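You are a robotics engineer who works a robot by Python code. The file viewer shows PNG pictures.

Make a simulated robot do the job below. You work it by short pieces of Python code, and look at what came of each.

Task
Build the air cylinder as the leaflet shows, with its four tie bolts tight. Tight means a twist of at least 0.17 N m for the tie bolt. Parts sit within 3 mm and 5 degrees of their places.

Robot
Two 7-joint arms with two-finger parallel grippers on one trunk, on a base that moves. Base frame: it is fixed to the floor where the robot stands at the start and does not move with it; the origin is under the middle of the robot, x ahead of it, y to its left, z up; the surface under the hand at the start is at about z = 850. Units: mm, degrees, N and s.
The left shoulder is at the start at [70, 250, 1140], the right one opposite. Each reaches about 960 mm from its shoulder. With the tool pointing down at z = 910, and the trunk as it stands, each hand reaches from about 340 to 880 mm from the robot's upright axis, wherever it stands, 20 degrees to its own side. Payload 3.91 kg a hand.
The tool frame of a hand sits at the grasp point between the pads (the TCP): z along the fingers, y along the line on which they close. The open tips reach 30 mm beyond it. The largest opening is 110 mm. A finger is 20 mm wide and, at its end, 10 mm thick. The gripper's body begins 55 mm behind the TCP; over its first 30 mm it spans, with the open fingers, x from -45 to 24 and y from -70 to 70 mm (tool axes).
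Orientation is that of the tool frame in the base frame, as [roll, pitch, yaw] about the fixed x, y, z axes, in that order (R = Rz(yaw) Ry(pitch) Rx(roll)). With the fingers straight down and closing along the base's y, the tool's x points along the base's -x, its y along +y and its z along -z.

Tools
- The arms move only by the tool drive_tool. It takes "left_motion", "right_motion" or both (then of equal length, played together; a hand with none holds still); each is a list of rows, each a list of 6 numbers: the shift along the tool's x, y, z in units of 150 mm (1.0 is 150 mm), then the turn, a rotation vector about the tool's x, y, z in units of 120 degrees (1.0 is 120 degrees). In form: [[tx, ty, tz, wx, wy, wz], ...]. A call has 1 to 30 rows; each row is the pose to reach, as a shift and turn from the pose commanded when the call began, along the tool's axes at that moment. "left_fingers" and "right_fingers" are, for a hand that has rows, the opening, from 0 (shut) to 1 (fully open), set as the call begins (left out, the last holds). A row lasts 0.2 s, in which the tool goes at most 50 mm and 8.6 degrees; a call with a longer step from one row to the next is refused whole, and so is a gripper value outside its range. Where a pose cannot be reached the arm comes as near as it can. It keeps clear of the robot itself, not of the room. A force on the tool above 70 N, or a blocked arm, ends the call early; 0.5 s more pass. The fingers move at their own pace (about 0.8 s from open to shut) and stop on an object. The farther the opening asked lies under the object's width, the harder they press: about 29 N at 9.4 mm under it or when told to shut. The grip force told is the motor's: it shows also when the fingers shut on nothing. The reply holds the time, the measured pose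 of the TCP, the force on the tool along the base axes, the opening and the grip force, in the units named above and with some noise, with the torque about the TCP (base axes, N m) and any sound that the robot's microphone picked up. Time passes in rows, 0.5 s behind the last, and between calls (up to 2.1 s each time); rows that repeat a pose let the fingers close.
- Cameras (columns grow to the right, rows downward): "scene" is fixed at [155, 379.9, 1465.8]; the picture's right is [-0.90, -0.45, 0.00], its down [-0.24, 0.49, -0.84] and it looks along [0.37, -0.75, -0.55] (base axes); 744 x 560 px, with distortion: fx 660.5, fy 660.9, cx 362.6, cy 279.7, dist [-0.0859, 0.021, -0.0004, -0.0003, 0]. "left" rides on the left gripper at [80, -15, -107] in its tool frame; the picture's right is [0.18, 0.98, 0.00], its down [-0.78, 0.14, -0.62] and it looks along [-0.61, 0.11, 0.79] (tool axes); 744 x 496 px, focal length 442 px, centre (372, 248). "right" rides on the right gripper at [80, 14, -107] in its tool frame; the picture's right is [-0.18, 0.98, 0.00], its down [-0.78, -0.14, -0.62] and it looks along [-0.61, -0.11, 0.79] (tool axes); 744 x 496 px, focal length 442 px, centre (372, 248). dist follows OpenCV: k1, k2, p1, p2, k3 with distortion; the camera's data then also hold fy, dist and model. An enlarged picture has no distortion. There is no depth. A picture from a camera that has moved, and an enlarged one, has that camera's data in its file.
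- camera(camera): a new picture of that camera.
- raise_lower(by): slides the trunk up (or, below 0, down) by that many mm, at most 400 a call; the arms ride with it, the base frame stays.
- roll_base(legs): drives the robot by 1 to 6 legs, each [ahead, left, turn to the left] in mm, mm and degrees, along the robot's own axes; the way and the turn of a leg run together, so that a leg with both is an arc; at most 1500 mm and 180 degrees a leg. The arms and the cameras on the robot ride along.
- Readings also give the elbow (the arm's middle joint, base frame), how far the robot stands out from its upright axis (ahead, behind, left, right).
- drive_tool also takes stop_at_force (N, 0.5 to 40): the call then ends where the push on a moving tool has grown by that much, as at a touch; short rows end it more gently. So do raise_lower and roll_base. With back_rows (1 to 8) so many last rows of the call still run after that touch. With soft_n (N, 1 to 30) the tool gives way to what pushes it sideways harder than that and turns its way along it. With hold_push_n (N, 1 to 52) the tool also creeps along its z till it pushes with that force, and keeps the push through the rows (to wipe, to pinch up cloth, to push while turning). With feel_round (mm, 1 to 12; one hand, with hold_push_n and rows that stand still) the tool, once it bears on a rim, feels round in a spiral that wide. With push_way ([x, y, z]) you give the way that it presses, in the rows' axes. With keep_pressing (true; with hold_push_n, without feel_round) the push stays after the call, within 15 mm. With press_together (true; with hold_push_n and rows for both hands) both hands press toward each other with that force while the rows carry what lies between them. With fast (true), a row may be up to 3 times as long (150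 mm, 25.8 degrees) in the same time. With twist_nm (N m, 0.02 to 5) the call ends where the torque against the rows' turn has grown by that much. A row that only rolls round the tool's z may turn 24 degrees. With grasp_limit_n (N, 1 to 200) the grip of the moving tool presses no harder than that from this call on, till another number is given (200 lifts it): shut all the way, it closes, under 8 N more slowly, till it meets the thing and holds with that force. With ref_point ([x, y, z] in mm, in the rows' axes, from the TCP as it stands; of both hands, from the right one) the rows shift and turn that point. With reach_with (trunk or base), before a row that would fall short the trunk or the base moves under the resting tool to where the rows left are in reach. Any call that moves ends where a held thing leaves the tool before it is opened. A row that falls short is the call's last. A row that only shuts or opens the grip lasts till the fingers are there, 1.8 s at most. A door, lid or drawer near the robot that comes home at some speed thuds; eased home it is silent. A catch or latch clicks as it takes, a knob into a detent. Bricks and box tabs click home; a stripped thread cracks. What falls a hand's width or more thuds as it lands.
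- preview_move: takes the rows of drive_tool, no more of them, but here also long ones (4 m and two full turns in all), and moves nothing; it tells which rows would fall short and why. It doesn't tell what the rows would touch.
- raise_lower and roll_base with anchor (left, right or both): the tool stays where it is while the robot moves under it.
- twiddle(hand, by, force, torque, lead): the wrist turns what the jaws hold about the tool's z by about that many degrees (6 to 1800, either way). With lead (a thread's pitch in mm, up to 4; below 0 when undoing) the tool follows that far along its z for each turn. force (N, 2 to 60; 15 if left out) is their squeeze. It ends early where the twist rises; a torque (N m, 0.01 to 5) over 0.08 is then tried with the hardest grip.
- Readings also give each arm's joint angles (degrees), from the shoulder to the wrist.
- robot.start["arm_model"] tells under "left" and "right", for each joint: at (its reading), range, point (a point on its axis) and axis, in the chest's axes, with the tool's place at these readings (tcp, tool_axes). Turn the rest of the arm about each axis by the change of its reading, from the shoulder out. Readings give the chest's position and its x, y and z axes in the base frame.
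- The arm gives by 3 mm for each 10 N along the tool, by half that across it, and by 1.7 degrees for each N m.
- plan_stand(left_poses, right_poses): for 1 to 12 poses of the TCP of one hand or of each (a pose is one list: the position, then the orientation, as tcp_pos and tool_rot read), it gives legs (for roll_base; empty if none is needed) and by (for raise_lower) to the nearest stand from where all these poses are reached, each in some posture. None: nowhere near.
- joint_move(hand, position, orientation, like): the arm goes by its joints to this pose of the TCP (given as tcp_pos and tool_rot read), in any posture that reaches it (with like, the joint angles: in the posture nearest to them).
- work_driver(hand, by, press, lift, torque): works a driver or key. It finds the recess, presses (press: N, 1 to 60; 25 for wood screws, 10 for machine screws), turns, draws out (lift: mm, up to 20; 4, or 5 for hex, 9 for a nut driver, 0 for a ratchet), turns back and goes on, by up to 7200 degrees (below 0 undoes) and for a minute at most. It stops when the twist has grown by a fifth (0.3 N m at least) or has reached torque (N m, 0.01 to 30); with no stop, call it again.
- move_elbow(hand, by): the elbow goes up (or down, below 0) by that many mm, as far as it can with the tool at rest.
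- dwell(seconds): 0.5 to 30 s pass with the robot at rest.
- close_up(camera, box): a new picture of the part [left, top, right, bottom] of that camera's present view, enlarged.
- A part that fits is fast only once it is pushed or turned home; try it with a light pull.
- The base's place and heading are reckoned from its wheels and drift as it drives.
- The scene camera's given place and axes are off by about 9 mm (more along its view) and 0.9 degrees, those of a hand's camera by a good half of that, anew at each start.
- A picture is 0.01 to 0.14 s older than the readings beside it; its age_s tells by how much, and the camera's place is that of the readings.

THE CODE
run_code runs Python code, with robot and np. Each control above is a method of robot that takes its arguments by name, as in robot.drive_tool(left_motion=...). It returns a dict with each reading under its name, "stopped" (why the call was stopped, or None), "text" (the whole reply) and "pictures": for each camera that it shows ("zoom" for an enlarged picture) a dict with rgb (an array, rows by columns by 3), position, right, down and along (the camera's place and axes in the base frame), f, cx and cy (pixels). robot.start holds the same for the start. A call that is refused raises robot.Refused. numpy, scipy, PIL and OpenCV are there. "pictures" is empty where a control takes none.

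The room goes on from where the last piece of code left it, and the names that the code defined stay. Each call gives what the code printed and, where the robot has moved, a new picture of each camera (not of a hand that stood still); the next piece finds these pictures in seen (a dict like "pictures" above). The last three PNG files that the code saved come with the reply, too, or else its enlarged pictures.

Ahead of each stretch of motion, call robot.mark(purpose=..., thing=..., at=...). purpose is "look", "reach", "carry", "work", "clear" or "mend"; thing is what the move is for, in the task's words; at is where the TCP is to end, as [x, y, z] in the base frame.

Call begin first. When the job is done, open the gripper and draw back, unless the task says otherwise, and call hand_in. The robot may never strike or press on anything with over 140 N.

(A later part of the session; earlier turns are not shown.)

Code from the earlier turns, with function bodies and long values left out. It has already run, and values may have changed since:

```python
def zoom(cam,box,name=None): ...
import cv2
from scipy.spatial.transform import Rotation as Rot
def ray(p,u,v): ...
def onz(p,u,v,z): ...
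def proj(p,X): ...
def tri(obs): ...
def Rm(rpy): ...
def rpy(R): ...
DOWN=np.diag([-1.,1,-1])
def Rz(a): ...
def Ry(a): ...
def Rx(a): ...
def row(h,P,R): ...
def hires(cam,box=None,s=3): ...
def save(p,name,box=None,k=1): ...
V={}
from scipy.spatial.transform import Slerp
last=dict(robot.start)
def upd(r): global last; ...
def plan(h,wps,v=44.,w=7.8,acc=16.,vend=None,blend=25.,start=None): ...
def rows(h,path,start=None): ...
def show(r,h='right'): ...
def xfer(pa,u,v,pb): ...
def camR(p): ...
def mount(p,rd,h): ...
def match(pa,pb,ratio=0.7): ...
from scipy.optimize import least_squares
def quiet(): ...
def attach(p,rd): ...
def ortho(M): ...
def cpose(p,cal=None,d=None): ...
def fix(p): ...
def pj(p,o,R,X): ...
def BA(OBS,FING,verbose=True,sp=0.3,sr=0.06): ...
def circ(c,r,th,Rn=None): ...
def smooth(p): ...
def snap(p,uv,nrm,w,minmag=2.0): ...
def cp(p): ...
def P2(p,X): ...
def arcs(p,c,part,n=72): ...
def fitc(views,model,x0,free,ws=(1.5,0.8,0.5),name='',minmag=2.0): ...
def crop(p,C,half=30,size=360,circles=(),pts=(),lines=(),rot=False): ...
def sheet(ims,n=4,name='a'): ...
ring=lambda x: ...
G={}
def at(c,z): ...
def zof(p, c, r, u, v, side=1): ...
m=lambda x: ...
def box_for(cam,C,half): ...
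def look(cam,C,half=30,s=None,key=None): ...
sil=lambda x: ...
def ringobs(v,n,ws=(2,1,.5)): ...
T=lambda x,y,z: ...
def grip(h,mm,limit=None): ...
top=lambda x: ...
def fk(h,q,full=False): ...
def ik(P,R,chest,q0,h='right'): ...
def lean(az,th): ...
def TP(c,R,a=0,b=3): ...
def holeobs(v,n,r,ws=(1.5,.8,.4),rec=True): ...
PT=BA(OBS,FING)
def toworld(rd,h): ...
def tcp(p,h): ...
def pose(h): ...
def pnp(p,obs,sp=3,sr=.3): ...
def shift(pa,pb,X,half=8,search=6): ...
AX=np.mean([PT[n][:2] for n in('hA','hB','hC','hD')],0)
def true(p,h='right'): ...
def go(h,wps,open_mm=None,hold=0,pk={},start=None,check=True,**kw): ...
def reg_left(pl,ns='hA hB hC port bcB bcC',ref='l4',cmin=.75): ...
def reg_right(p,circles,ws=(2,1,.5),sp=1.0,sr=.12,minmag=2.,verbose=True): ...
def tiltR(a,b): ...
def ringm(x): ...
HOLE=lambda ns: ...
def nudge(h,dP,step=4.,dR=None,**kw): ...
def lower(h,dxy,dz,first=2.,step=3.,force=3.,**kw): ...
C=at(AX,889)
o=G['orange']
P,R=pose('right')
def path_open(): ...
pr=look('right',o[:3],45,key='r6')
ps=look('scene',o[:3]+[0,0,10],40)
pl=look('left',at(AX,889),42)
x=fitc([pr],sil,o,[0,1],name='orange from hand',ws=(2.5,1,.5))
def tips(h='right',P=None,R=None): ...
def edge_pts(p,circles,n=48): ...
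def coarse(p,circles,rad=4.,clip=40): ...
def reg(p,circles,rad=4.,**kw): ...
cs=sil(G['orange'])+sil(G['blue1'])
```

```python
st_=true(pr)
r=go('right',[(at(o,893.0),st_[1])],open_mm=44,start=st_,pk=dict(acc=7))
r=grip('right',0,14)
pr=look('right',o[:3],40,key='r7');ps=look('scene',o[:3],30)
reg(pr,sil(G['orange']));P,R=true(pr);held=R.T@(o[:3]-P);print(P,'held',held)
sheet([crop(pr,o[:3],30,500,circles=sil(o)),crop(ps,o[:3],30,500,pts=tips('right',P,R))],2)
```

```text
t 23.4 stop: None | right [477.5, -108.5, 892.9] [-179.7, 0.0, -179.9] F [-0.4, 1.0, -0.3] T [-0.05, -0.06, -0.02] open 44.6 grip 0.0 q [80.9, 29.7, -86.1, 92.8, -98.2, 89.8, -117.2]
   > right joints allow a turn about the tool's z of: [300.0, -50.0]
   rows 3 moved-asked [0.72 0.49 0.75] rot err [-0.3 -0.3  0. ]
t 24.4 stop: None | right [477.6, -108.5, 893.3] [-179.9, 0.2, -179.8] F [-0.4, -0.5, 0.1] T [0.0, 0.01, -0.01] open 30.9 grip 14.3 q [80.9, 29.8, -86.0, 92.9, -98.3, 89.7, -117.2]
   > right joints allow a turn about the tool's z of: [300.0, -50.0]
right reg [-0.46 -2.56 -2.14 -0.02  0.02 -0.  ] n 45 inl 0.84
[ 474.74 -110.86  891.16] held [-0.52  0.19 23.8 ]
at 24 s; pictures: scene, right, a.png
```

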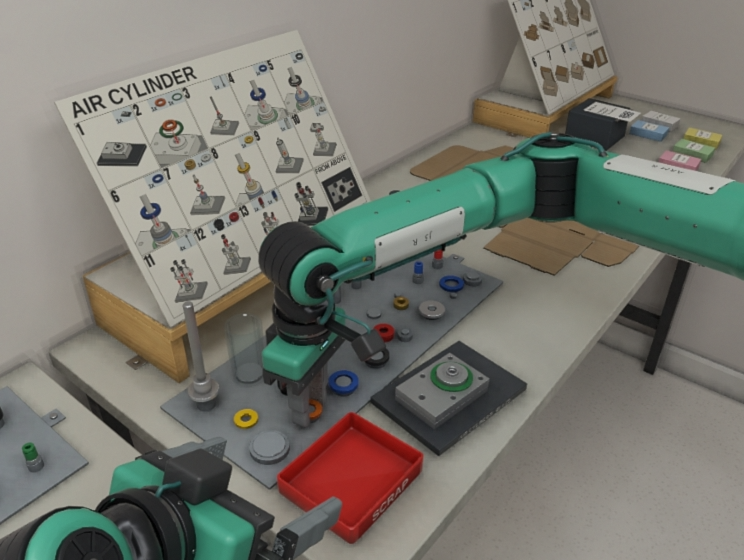

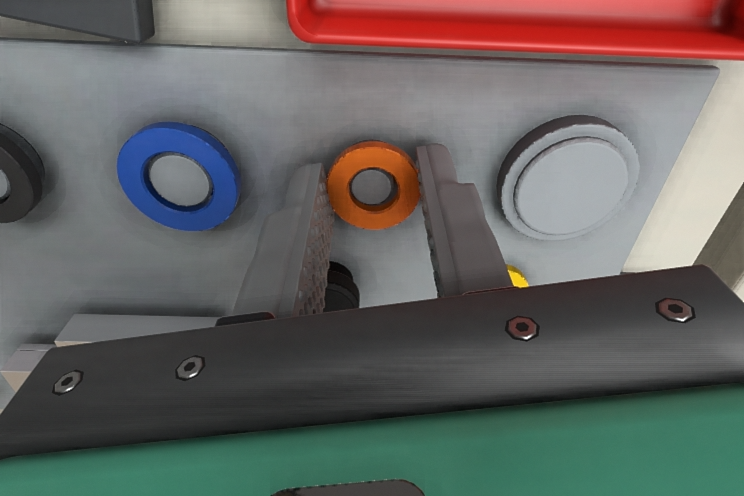

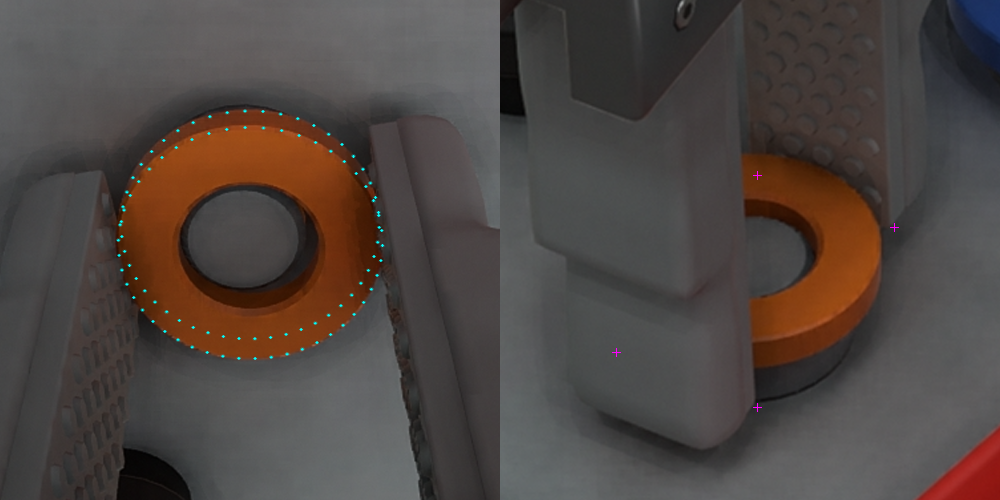

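```python
held=np.array([0.,0.1,25.])
st_=(np.array([475.3,-110.,892.6]),pose('right')[1]);P=st_[0]
tgt=at(AX,904.5)-DOWN@held
robot.mark(purpose='carry',thing='orange ring',at=list(at(AX,898.1)-DOWN@held))
r=go('right',[(at(P,P[2]+40),DOWN),(at(tgt,tgt[2]+30),DOWN),(tgt,DOWN)],start=st_,pk=dict(blend=18,acc=12))
def three(C,half=45,key=None,lns='hA hB hC port bcB bcC'):
    pr=look('right',C,half+3);ps=look('scene',C,half);pl=look('left',C,min(half,42));reg_left(pl,lns)
    if key: V['r'+key]=pr;V['s'+key]=ps;V['l'+key]=pl
    return pr,ps,pl
def sheet3(vs,C,half=35,size=500,**kw): sheet([crop(v,C,half,size,rot=v['cam']=='left',**kw) for v in vs],3)
pr,ps,pl=three(at(AX,895))
reg(pr,HOLE('hB hC hA hD'))
P,R=true(pr);c0=P+R@held;print('pred',c0)
x=fitc([pr,ps,pl],ringm,list(c0)+[15.9,8,4.6,0,0],[0,1,2,3,5,6,7],name='ring',ws=(1.5,.8,.5))
print('offset',x[:2]-AX,'held',R.T@(x[:3]-P))
sheet3((pr,ps,pl),at(AX,897),28,circles=ringm(x)+[(at(AX,896),7.9)])
```

```text
t 26.7 stop: None | right [335.5, -224.6, 929.6] [-179.9, 0.1, 179.6] F [0.6, -0.3, 0.4] T [0.0, -0.01, 0.0] open 30.9 grip 14.1 q [80.5, 54.2, -82.6, 123.9, -95.1, 92.8, -110.4]
   > right joints allow a turn about the tool's z of: [280.0, -60.0]
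   rows 10 moved-asked [-0.05 -0.63 -0.6 ] rot err [-0.1 -0.1 -0.4]
left reg 6 [ 2.58 -1.42] [0.55 0.2 ]
right reg [-0.69 -0.09  0.8  -0.01 -0.02  0.01] n 140 inl 0.93
pred [ 332.46 -224.44  905.4 ]
ring [ 332.92 -224.52  906.53   15.91    8.      4.4     1.16   -0.42] n 129 inl 0.95
offset [-0.33  0.85] held [-0.47  0.02 23.87]
at 27 s; pictures: scene, right, a.png
```

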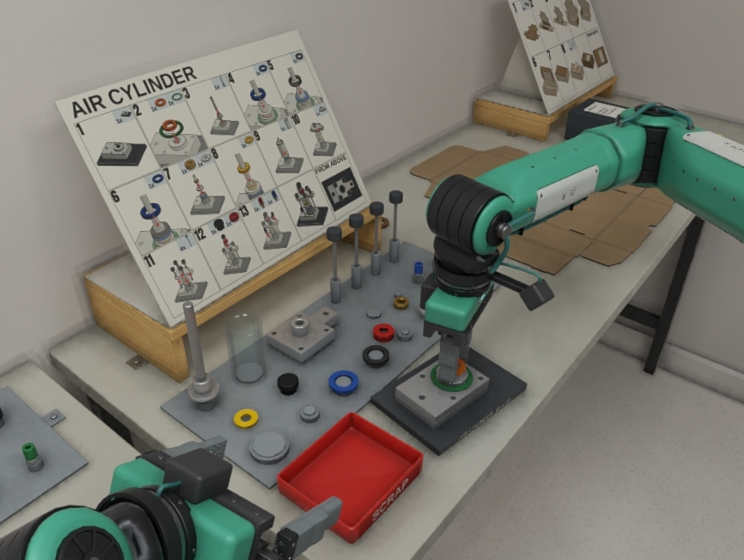

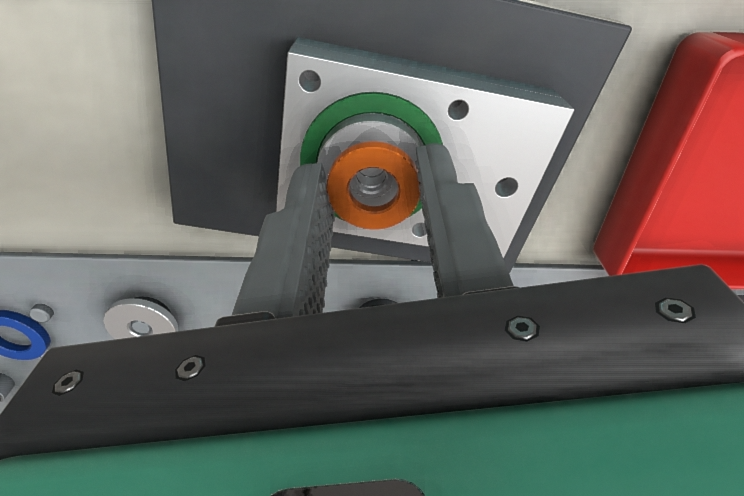

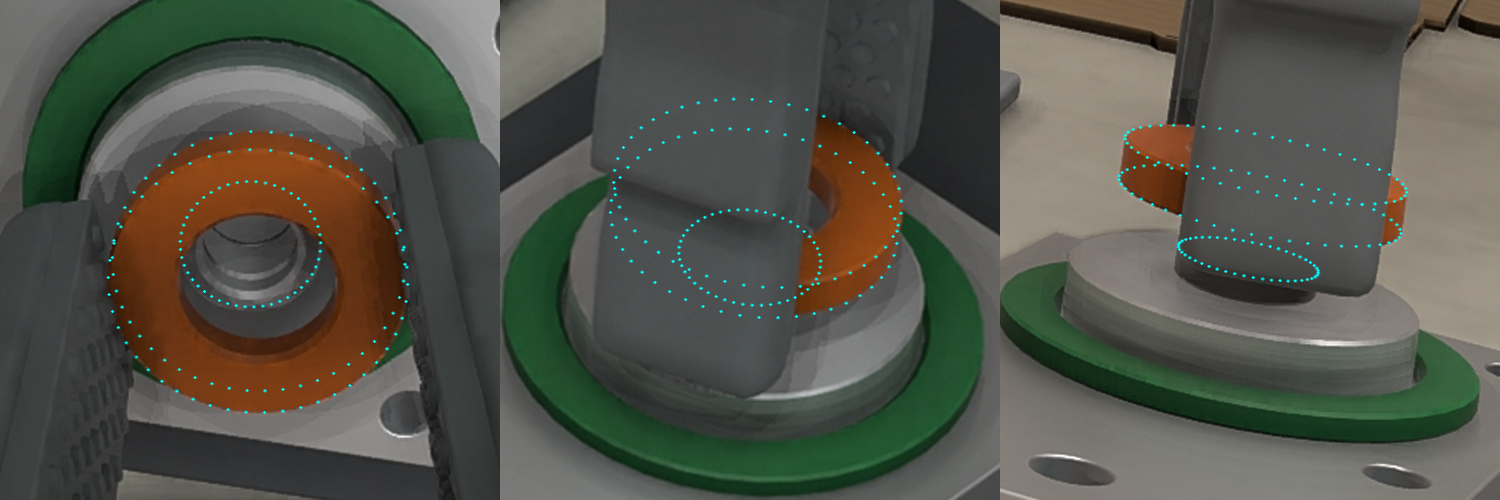

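```python
r=lower('right',AX-x[:2],7.2,first=1.5,step=2)
pr,ps,pl=three(at(AX,895))
reg(pr,HOLE('hB hC hA hD'))
P,R=true(pr);c0=P+R@np.array([-.47,0,23.9]);print('pred',c0)
x=fitc([pr,ps,pl],ringm,list(c0)+[15.9,8,4.4,0,0],[0,1,2,6,7],name='ring',ws=(1.,.5))
print('offset',x[:2]-AX)
sheet3((pr,ps,pl),at(AX,897),28)
```

```text
t 28.2 stop: stopped in row 4 (right hand): the force on the tool changed by as much as was asked; the commanded pose now lies on the row's line, as far along as the tool got | right [335.1, -226.5, 924.2] [-179.9, 0.1, 179.6] F [-0.4, 0.1, -0.1] T [-0.03, -0.01, 0.0] open 30.9 grip 14.4 q [79.9, 54.4, -82.9, 123.8, -95.9, 92.3, -110.6]
   > right joints allow a turn about the tool's z of: [280.0, -60.0]
   > stopped in row 4 (right hand): the force on the tool changed by as much as was asked; the commanded pose now lies on the row's line, as far along as the tool got
   moved [-0.4 -1.9 -5.4] asked [ 0.33 -0.85] -7.2
left reg 6 [ 2.33 -1.09] [0.55 0.1 ]
right reg [-0.28  0.57  0.11  0.   -0.02 -0.01] n 141 inl 0.92
pred [ 332.94 -225.77  900.41]
ring [ 332.96 -225.76  900.42   15.9     8.      4.4     1.28   -0.64] n 130 inl 0.91
offset [-0.29 -0.39]
at 28 s; pictures: scene, right, a.png
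```

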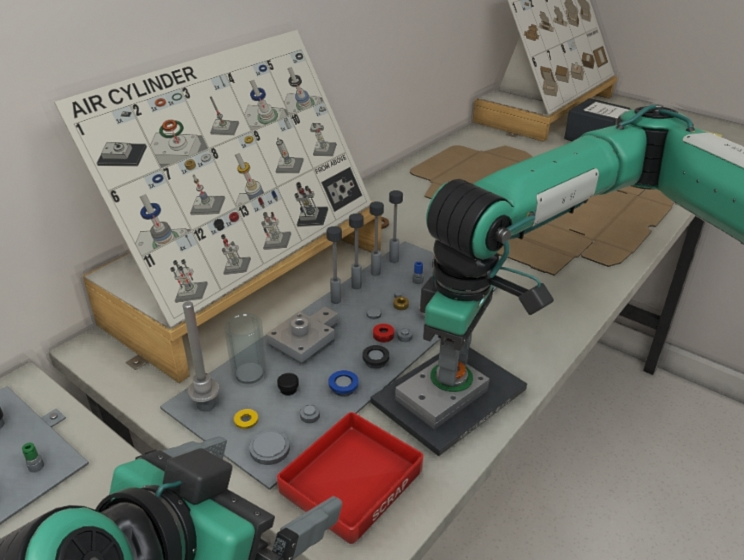

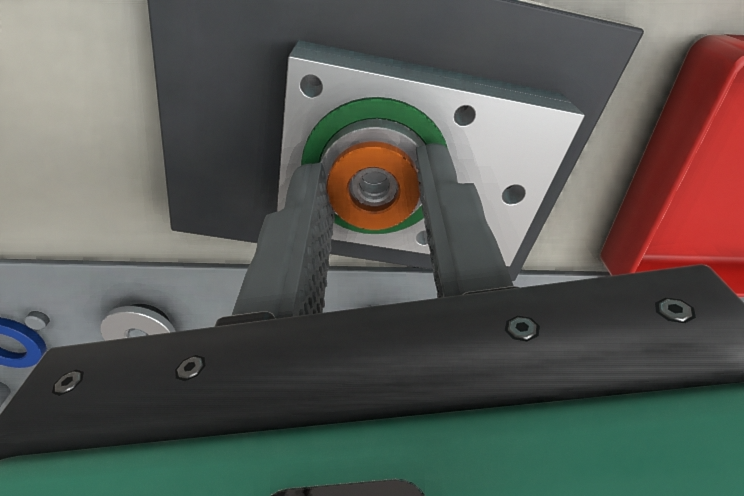

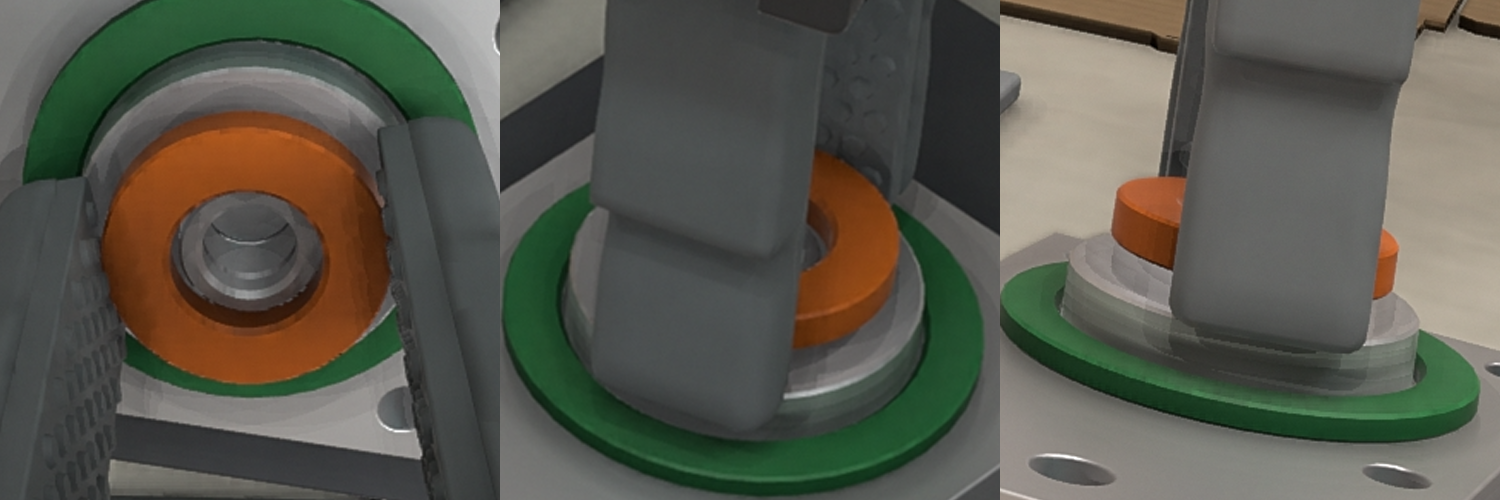

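```python
robot.mark(purpose='clear',thing='orange ring',at=list(pose('right')[0]))
grip('right',40)
P,R=pose('right');rod=np.array([602.4,-66.5,1013.])
robot.mark(purpose='reach',thing='piston rod',at=[602.4,-66.5,992])
r=go('right',[(at(P,P[2]+50),DOWN),([575,-80,1075],DOWN),(at(rod,1065),DOWN),(at(rod,1022),DOWN)],pk=dict(blend=20,acc=14))
pr=look('right',at(rod,960),75,key='r8');ps=look('scene',at(rod,1000),40);pl=look('left',at(AX,895),42);reg_left(pl)
sheet([crop(pr,at(rod,985),60,600,circles=[(rod,6),(at(rod,883.3),19.1)]),crop(ps,at(rod,1000),40,600,pts=tips()),crop(pl,at(AX,892),35,600,rot=True)],3)
```

```text
t 28.7 stop: None | right [335.2, -227.0, 924.4] [-179.9, 0.1, 179.6] F [0.2, 0.1, 0.4] T [0.0, 0.01, 0.0] open 40.7 grip 0.1 q [79.9, 54.5, -82.9, 123.8, -95.8, 92.3, -110.7]
   > right joints allow a turn about the tool's z of: [280.0, -60.0]
t 32.5 stop: None | right [604.9, -65.2, 1021.0] [-180.0, -0.2, -180.0] F [-0.4, -0.7, 0.2] T [0.02, 0.03, -0.01] open 40.7 grip 0.1 q [91.6, 12.1, -81.1, 57.7, -93.7, 98.5, -134.5]
   > right joints allow a turn about the tool's z of: [310.0, -30.0]
   rows 13 moved-asked [ 0.1  1.5 -1. ] rot err [-0.   0.2  0. ]
left reg 6 [ 2.11 -0.87] [0.62 0.26]
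at 32 s; pictures: scene, right, a.png
```

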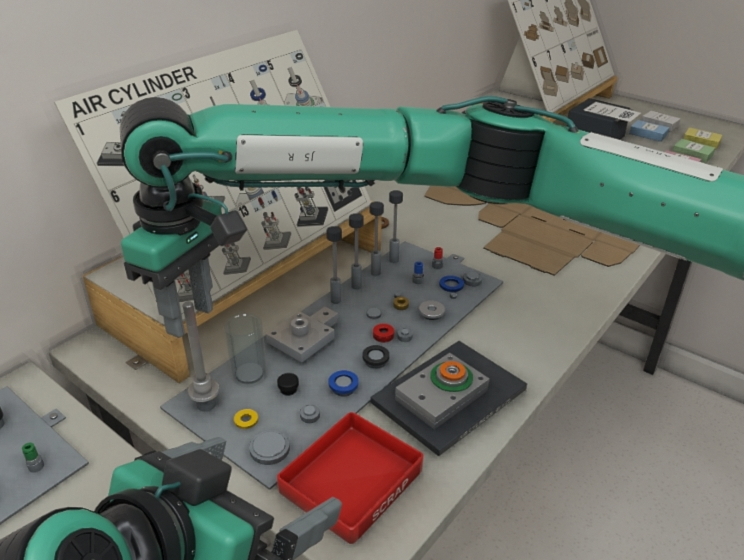

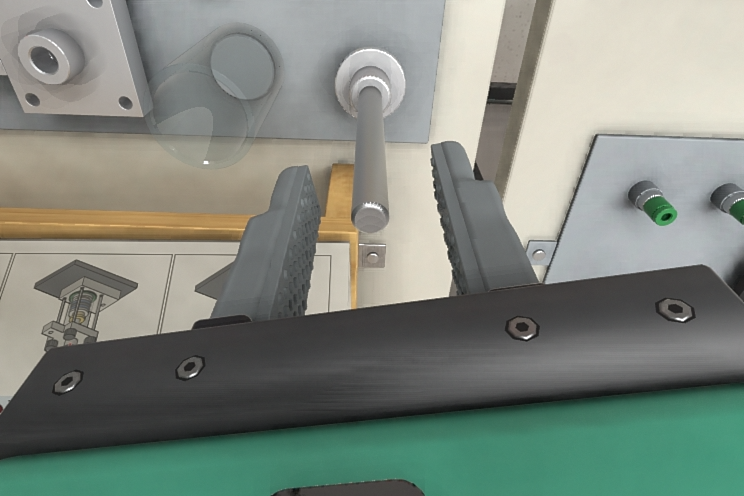

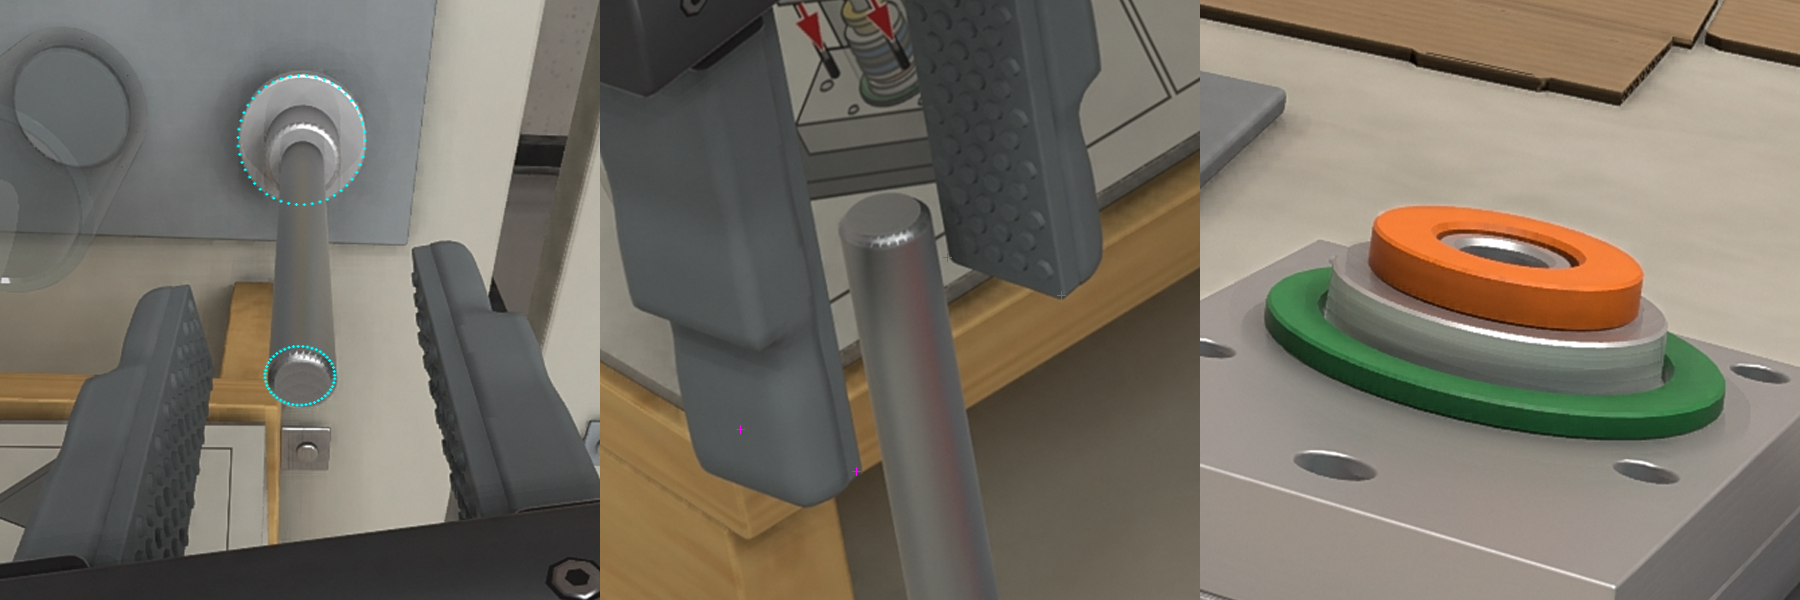

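```python
reg(pr,[(rod-[0,0,.8],5.9,'far'),(at(rod,883.2),19.15,'far'),(at(rod,878.5),19.15,'near')],rad=2)
st_=true(pr);print(st_[0])
r=go('right',[(at(rod,992),st_[1])],open_mm=26,start=st_,pk=dict(acc=9))
r=grip('right',0,22)
pr=look('right',at(rod,960),75,key='r9');ps=look('scene',at(rod,985),40)
reg(pr,[(at(rod,883.2),19.15,'far'),(at(rod,878.5),19.15,'near')],rad=2);print(true(pr)[0])
sheet([crop(pr,at(rod,975),60,500,circles=[(rod,6),(at(rod,883.3),19.1)]),crop(ps,at(rod,985),40,500,pts=tips())],2)
```

```text
right reg [-0.74 -0.31 -0.67 -0.02 -0.04 -0.  ] n 64 inl 0.72
[ 601.76  -65.31 1020.33]
t 34.1 stop: None | right [604.8, -66.4, 993.5] [-179.9, -0.2, -179.9] F [-0.4, 0.5, -0.1] T [0.01, 0.01, 0.03] open 26.4 grip 0.1 q [89.7, 12.3, -82.0, 58.2, -94.6, 96.5, -134.5]
   > right joints allow a turn about the tool's z of: [310.0, -30.0]
   rows 4 moved-asked [-0.74 -0.01  0.83] rot err [-0.1 -0.   0.1]
t 35.5 stop: None | right [605.0, -66.7, 993.5] [-179.7, -0.2, -179.9] F [-0.3, -0.1, -0.6] T [-0.03, 0.02, 0.04] open 11.5 grip 18.5 q [89.7, 12.1, -82.1, 57.7, -94.6, 96.7, -134.6]
   > right joints allow a turn about the tool's z of: [310.0, -30.0]
right reg [-0.58  0.71  0.4   0.02  0.01  0.  ] n 40 inl 0.6
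[602.02 -65.79 993.9 ]
at 36 s; pictures: scene, right, a.png
```

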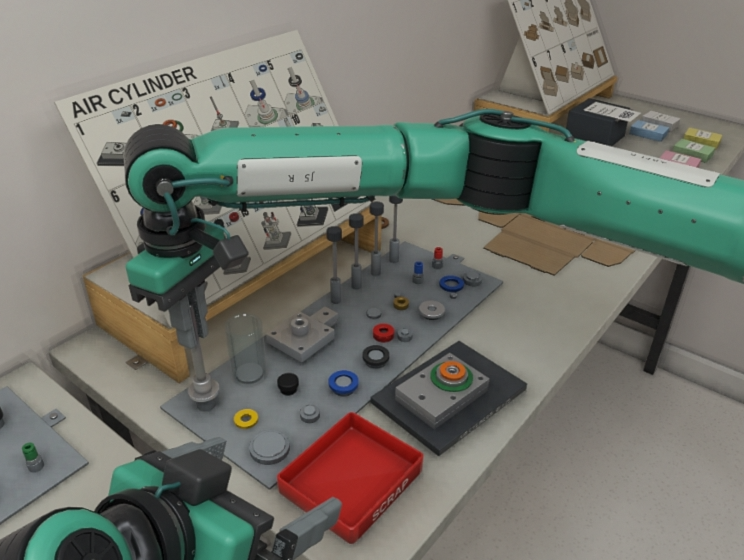

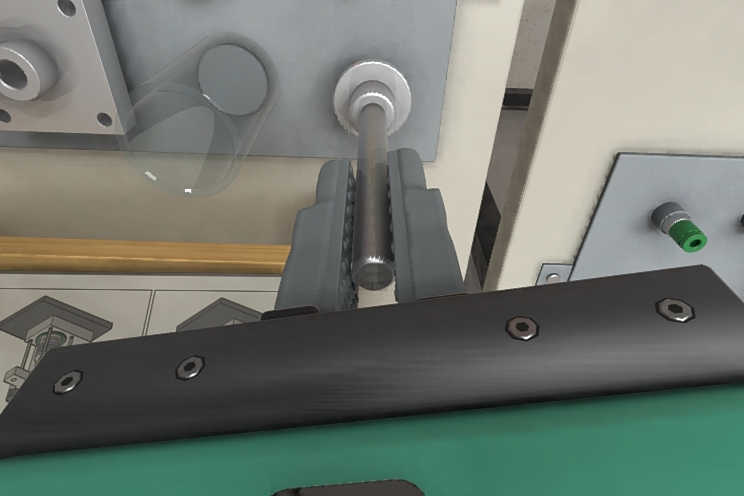

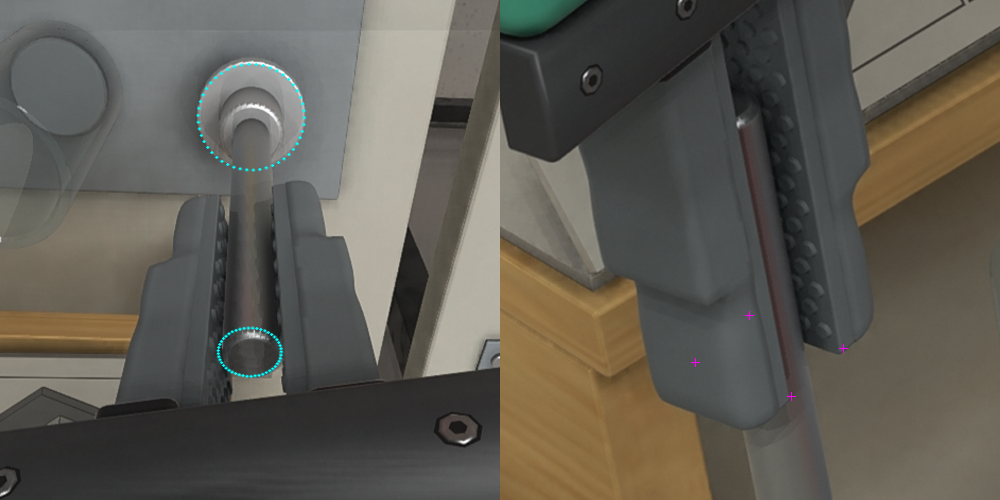

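```python
P,R=pose('right')
robot.mark(purpose='carry',thing='piston rod',at=[AX[0],AX[1],1013.4])
r=go('right',[(at(P,P[2]+65),R),(at(AX,1075),DOWN),(at(AX,1044),DOWN)],pk=dict(blend=22,acc=10))
pr,ps,pl=three(at(AX,915),45,'10')
reg(pr,HOLE('hB hC port'));print(true(pr))
sheet3((pr,ps,pl),at(AX,915),42,600)
```

```text
t 39.2 stop: None | right [336.9, -225.9, 1042.0] [179.9, 0.1, -179.9] F [1.0, 1.0, -0.9] T [-0.02, 0.02, -0.01] open 11.5 grip 19.2 q [94.3, 53.5, -79.6, 121.9, -80.6, 100.3, -110.6]
   > right joints allow a turn about the tool's z of: [280.0, -60.0]
   rows 14 moved-asked [ 1.25 -0.33 -2.  ] rot err [ 0.1 -0.1  0.1]
left reg 3 [ 2.25 -0.86] [0.45 0.11]
right reg [-0.3  -0.41  0.12 -0.02  0.01  0.01] n 144 inl 1.0
(array([ 334.2 , -226.11, 1042.12]), array([[-1., -0.,  0.],
       [-0.,  1.,  0.],
       [-0.,  0., -1.]]))
at 39 s; pictures: scene, right, a.png
```

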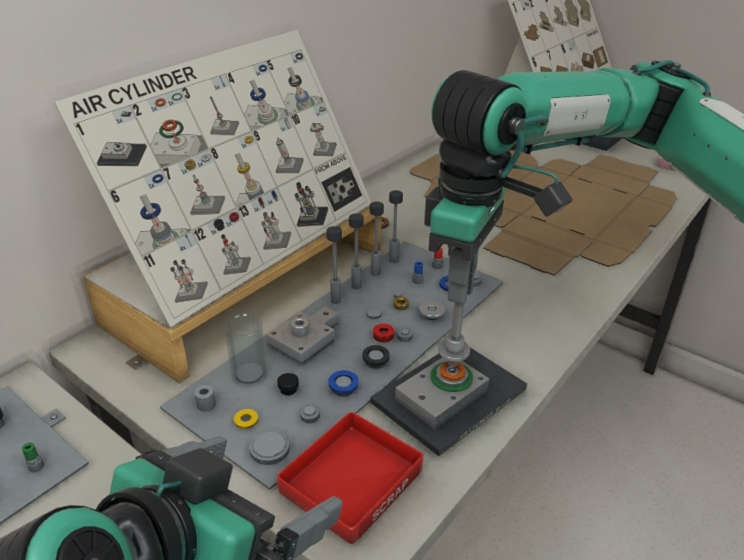

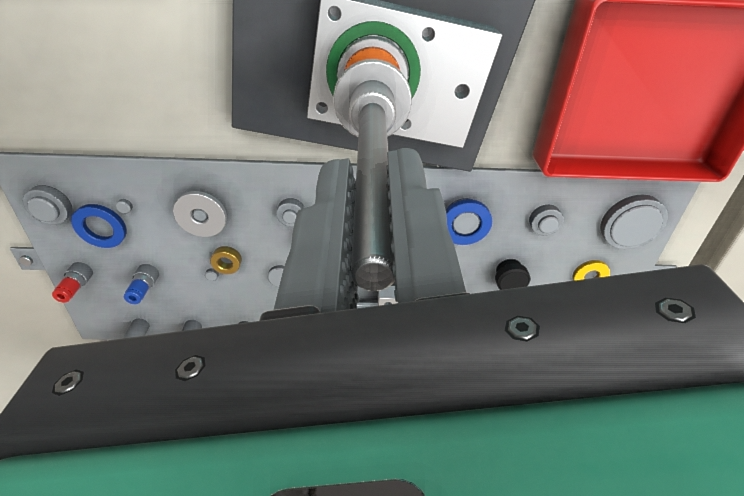

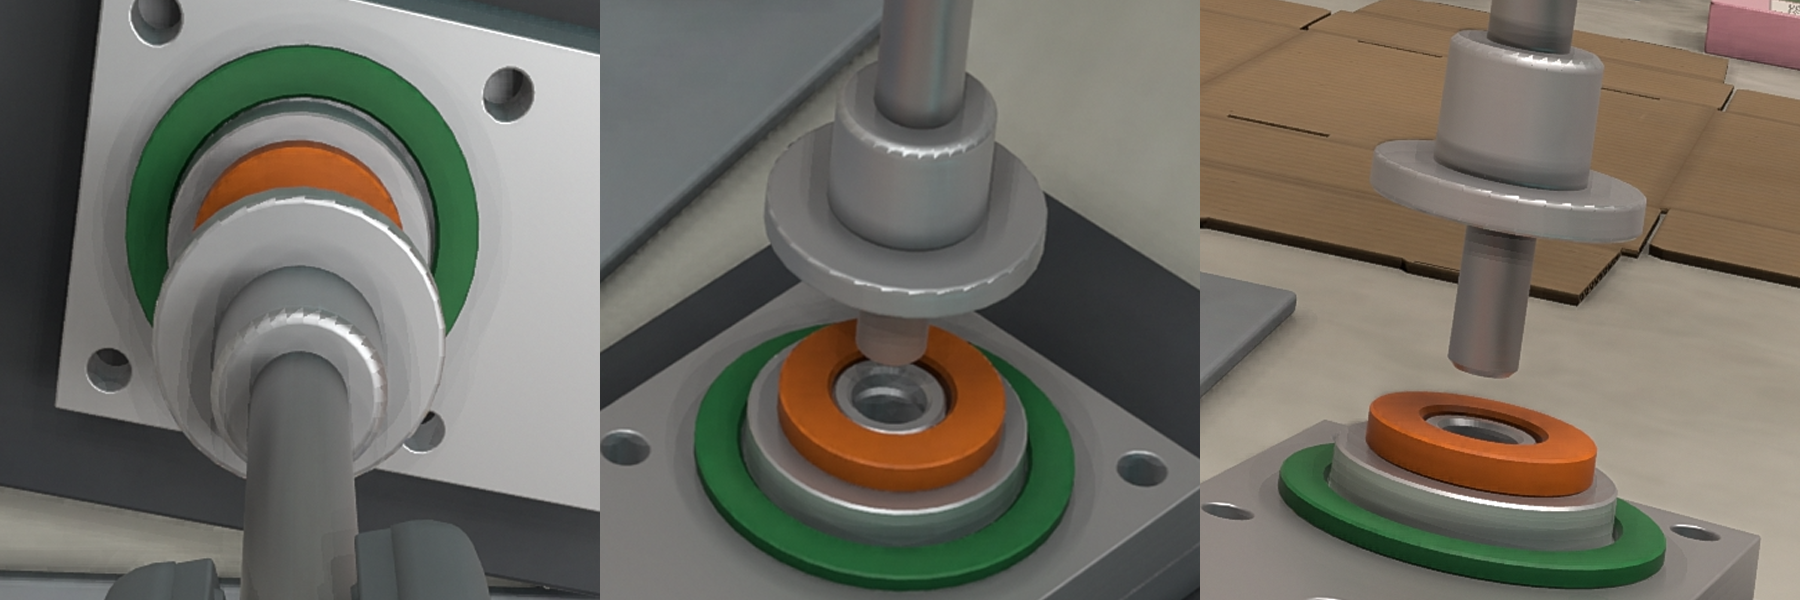

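```python
def C_(c,r,part='all',Rn=None): return ('c',np.array(c,float),r,part,Rn)
def Y_(a,b,r,sides=(1,-1)): return ('y',np.array(a,float),np.array(b,float),r,sides)
def L_(a,b): return ('l',np.array(a,float),np.array(b,float))
def prim(p,m,th=None):
    if m[0]=='c':
        if th is None: th=arcs(p,m[1],m[3],60) if isinstance(m[3],str) else np.radians(m[3])
        return circ(m[1],m[2],th,m[4]),circ(m[1],m[2],th+.01,m[4]),th
    if m[0]=='l':
        X=np.linspace(m[1],m[2],24);return X,X+(m[2]-m[1])*.01,None
    a,b,r=m[1:4];u=(b-a)/np.linalg.norm(b-a);v=p['position']-a;v=v-u*(v@u);D=np.linalg.norm(v);v/=D;w=np.cross(u,v);ca=r/D;sa=np.sqrt(1-ca*ca)
    X=np.concatenate([np.linspace(a,b,16)+r*(ca*v+s*sa*w) for s in m[4]]);return X,X+u*.1,None
def prim2(p,m,th=None):
    X,X2,th=prim(p,m,th);uv=P2(p,X);tg=P2(p,X2)-uv;tg/=np.linalg.norm(tg,axis=1)[:,None]
    return X,uv,np.stack([tg[:,1],-tg[:,0]],1),th
def fitg(views,model,x0,free,ws=(1.2,.7,.4),name='',minmag=1.5,prior=None):
    x=np.array(x0,float);free=list(free);xi=x.copy()
    for wmm in ws:
        E=[]
        for p in views:
            for j,m in enumerate(model(x,p)):
                X,uv,nr,th=prim2(p,m);ppm=p['f']/((X.mean(0)-p['position'])@p['along'])
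                e,ok=snap(p,uv,nr,max(2.5,round(wmm*ppm)),minmag);E.append((p,j,th,e,nr/ppm,ok))
        def res(y,sp=False):
            xx=x.copy();xx[free]=y;M={id(p):model(xx,p) for p in views}
            o=[((P2(p,prim(p,M[id(p)][j],th)[0])-e)*nr).sum(1)[ok] for p,j,th,e,nr,ok in E]
            if sp: return o
            return np.concatenate(o+([[(xx[i]-xi[i])/s*.15 for i,s in prior.items()]] if prior else []))
        s=least_squares(res,x[free],loss='cauchy',f_scale=.15);x[free]=s.x
    if name:
        o=res(s.x,True);t=''
        for p in views:
            a=np.concatenate([q for q,e in zip(o,E) if e[0] is p]+[[]]);t+=' %s %d/%d'%(p['cam'],(np.abs(a)<.25).sum(),len(a))
        print(name,x,t)
    return x
def view(p,C,half=30,size=500,model=(),pts=()):
    C=np.array(C,float);uv=P2(p,C)[0];ppm=p['f']/((C-p['position'])@p['along']);k=size/(2*half*ppm)
    M=np.array([[k,0,size/2-k*uv[0]],[0,k,size/2-k*uv[1]]]);im=cv2.warpAffine(p['rgb'],M,(size,size),flags=cv2.INTER_CUBIC)
    for m in model:
        for q in P2(p,prim(p,m)[0])*k+M[:,2]:
            if np.abs(q).max()<1e4: cv2.circle(im,(int(q[0]*8),int(q[1]*8)),7,(0,255,255),-1,cv2.LINE_AA,3)
    for X in pts:
        q=P2(p,X)[0]*k+M[:,2];cv2.drawMarker(im,(int(round(q[0])),int(round(q[1]))),(255,0,255),cv2.MARKER_CROSS,9,1)
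    return im[::-1,::-1].copy() if p['cam']=='left' else im
def views3(vs,C,half=30,size=500,model=None,x=None,pts=(),name='a'):
    sheet([view(p,C,half,size,model(x,p) if model else (),pts) for p in vs],len(vs),name)
def rodm(x,p):
    # x: flange underside centre (3), tilt (2), stub radius, stub length
    Rn=tiltR(x[3],x[4]);u=Rn[:,2];c=x[:3]
    m=[C_(c+u*4.8,19.1,'far',Rn),C_(c+u*.2,19.1,'near',Rn),Y_(c+u*7,c+u*20,11),Y_(c+u*30,c+u*(75 if p['cam']=='right' else 50),6)]
    if p['cam']=='left': m+=[Y_(c-u*6,c-u*(x[6]-2),x[5]),C_(c-u*x[6],x[5]-.8,'near',Rn)]
    if p['cam']=='scene': m+=[Y_(c-u*(x[6]-5),c-u*(x[6]-1.5),x[5])]
    return m
P,R=true(pr)
x=fitg([pr,ps,pl],rodm,[333.5,-225.8,926.8,0,0,5,20],range(7),name='rod',ws=(2,1,.5))
u=tiltR(x[3],x[4])[:,2];tip=x[:3]-u*x[6];print('tip',tip,'off',tip[:2]-AX)
views3((pr,ps,pl),at(AX,920),40,500,rodm,x)
```

```text
rod [ 334.16 -226.2   927.21   -0.3    -0.22    4.98   21.99]  right 60/97 scene 134/151 left 135/144
tip [ 334.24 -226.31  905.21] off [ 0.99 -0.95]
at 39 s; pictures: a.png
```

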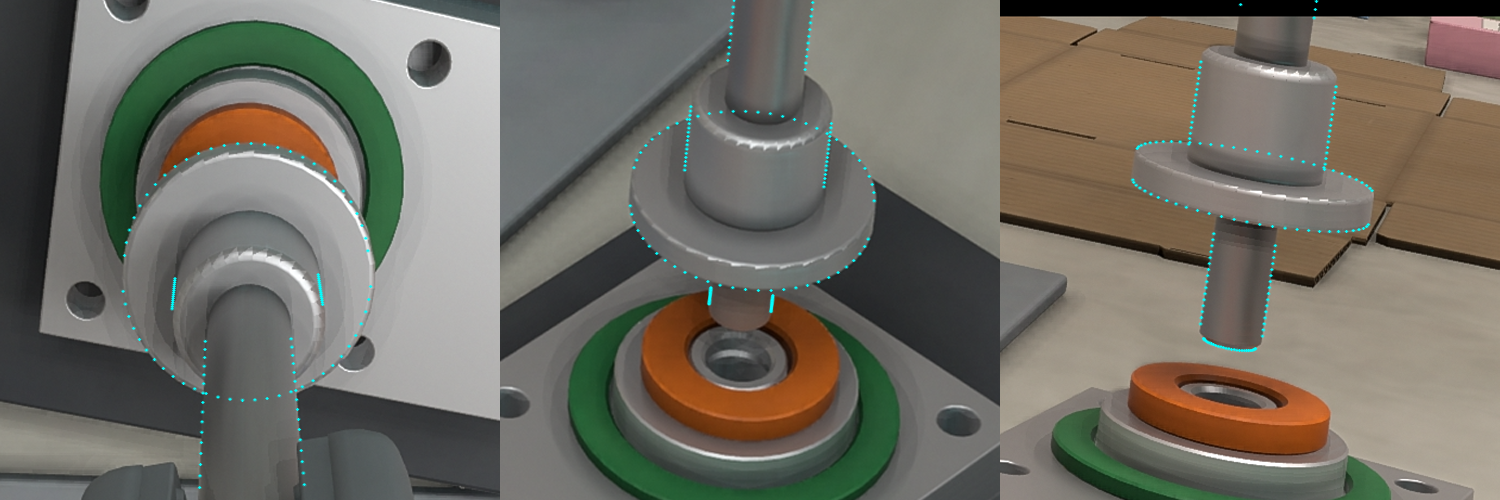

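```python
def lower2(h,dxy,zs,force=3.,dR=(0,0,0),**kw):
    P,R=pose(h)
    rw=[[float(a) for a in list(R.T@np.array([dxy[0],dxy[1],-z])/150)+list(R.T@np.array(dR,float)/120)] for z in zs]
    r=upd(robot.drive_tool(**{h+'_motion':rw},stop_at_force=force,**kw));show(r,h);print('   moved',pose(h)[0]-P,'asked',dxy,-zs[-1]);return r
r=lower2('right',AX-tip[:2],[3,6,8,10,12,15,19,23,26,28,29.5,31],force=5)
pr,ps,pl=three(at(AX,905),40,lns='hA hB hC port bcB bcC')
reg(pr,HOLE('hB hC port'));print(true(pr)[0])
rodm2=lambda x,p:rodm(x,p)[:4]
x=fitg([pr,ps,pl],rodm2,[AX[0],AX[1],true(pr)[0][2]-114.9,0,0,5,22],range(5),name='rod',ws=(1.5,1,.5))
views3((pr,ps,pl),at(AX,905),35,500)
```

```text
t 42.3 stop: stopped in row 12 (right hand): the force on the tool changed by as much as was asked; the commanded pose now lies on the row's line, as far along as the tool got | right [334.0, -223.9, 1012.7] [179.8, 0.1, 180.0] F [0.7, -0.7, 0.1] T [-0.14, -0.08, -0.02] open 11.5 grip 18.8 q [91.3, 54.0, -80.9, 123.1, -83.9, 98.0, -110.3]
   > right joints allow a turn about the tool's z of: [280.0, -60.0]
   > stopped in row 12 (right hand): the force on the tool changed by as much as was asked; the commanded pose now lies on the row's line, as far along as the tool got
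   moved [ -2.9   2.  -29.3] asked [-0.99  0.95] -31
left reg 5 [ 1.46 -0.7 ] [0.38 0.22]
right reg [ 0.55 -1.56  0.37 -0.05 -0.02  0.03] n 138 inl 0.99
[ 332.15 -225.26 1013.07]
rod [ 333.12 -225.09  898.25    0.02   -0.53    5.     22.  ]  right 70/94 scene 101/116 left 108/108
at 42 s; pictures: scene, right, a.png
```

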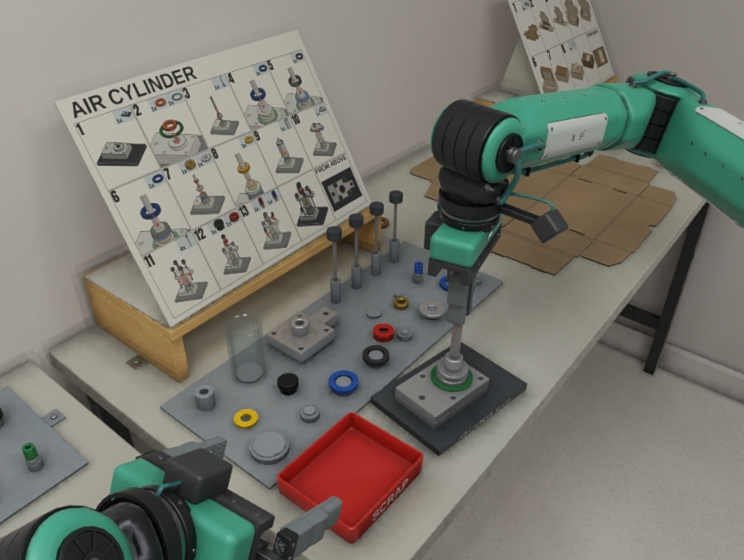

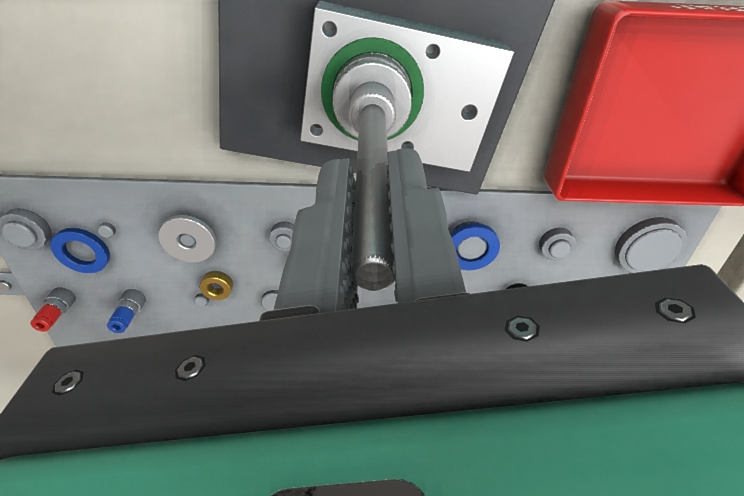

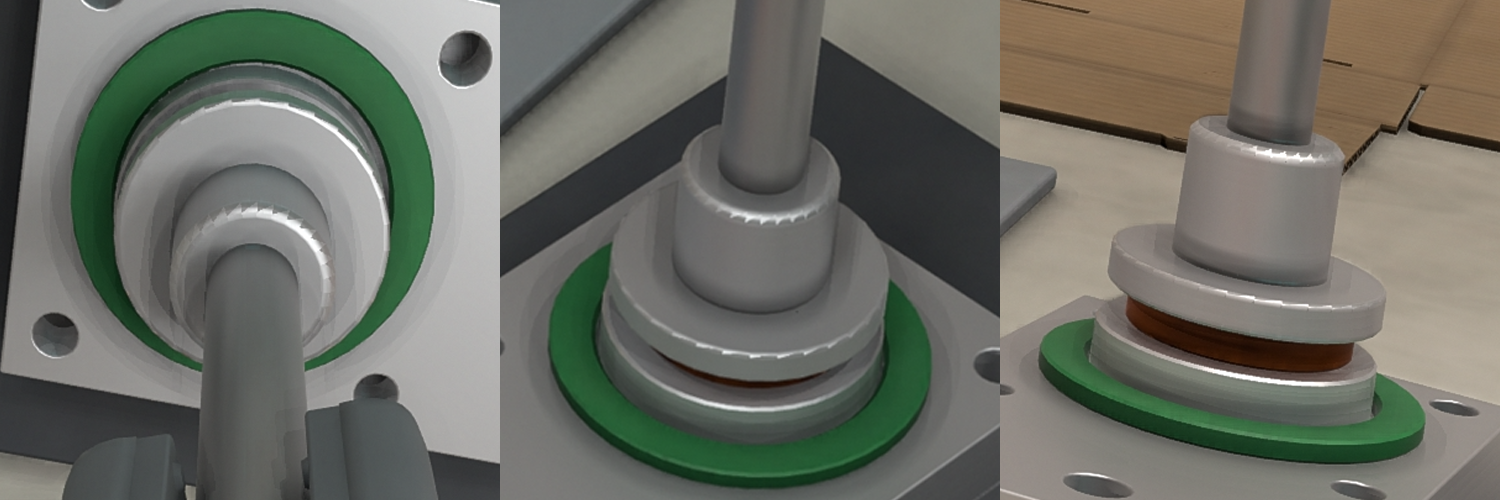

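```python
robot.mark(purpose='clear',thing='piston rod',at=list(at(AX,1072)))
grip('right',52)
RT=lean(-100,27)
def ring_tcp(n,R,a,b,t):
    g=G[n];return np.array([g[0],g[1],g[2]-t/2])-R@np.array([a,0,30.3-b])
P,R=pose('right');g1=ring_tcp('blue1',RT,-5.5,2.3,6)
robot.mark(purpose='reach',thing='blue ring',at=list(g1))
Rmid=Slerp([0,1],Rot.from_matrix([DOWN,RT]))
r=go('right',[(at(P,1080),DOWN),([410,-200,1075],Rmid(.3).as_matrix()),(g1+[0,0,60],Rmid(.97).as_matrix()),(g1+[0,0,16],RT)],pk=dict(blend=18,acc=14))
b=G['blue1'];pr=look('right',b[:3],60,key='r11');ps=look('scene',b[:3]+[0,0,10],40);pl=look('left',b[:3]+[0,0,10],36)
reg(pr,sil(G['blue1']));print(true(pr)[0],g1+[0,0,16])
pl['d']=V['l4']['d'].copy();pl['rd']=V['l4']['rd'];fix(pl);pl['cx']+=2.2;pl['cy']-=1
tp=tips('right',*true(pr))
sheet([crop(pr,b[:3],50,600,circles=sil(b)),crop(ps,b[:3]+[0,0,10],40,600,pts=tp,circles=sil(b)),crop(pl,b[:3]+[0,0,10],40,600,pts=tp,circles=sil(b),rot=True)],3)
```

```text
t 43.1 stop: None | right [333.7, -223.4, 1012.9] [179.9, 0.1, 180.0] F [0.5, 0.1, -0.7] T [0.02, 0.0, -0.01] open 51.3 grip 0.0 q [91.3, 54.0, -80.8, 123.1, -83.9, 98.0, -110.3]
   > right joints allow a turn about the tool's z of: [280.0, -60.0]
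t 47.4 stop: None | right [463.7, -183.4, 907.7] [-179.8, -27.0, 79.9] F [0.6, 0.7, 0.2] T [0.04, -0.01, -0.01] open 51.3 grip 0.1 q [78.7, 50.5, -84.2, 102.2, -83.9, 65.1, -31.6]
   > right joints allow a turn about the tool's z of: [200.0, -140.0]
   rows 19 moved-asked [ 0.96 -1.1  -1.06] rot err [ 0.03  0.18 -0.01]
right reg [-0.86 -0.71 -0.84 -0.01  0.01  0.  ] n 46 inl 0.8
[ 460.44 -183.91  906.86] [ 460.34 -182.1   908.76]
at 47 s; pictures: scene, right, a.png
```

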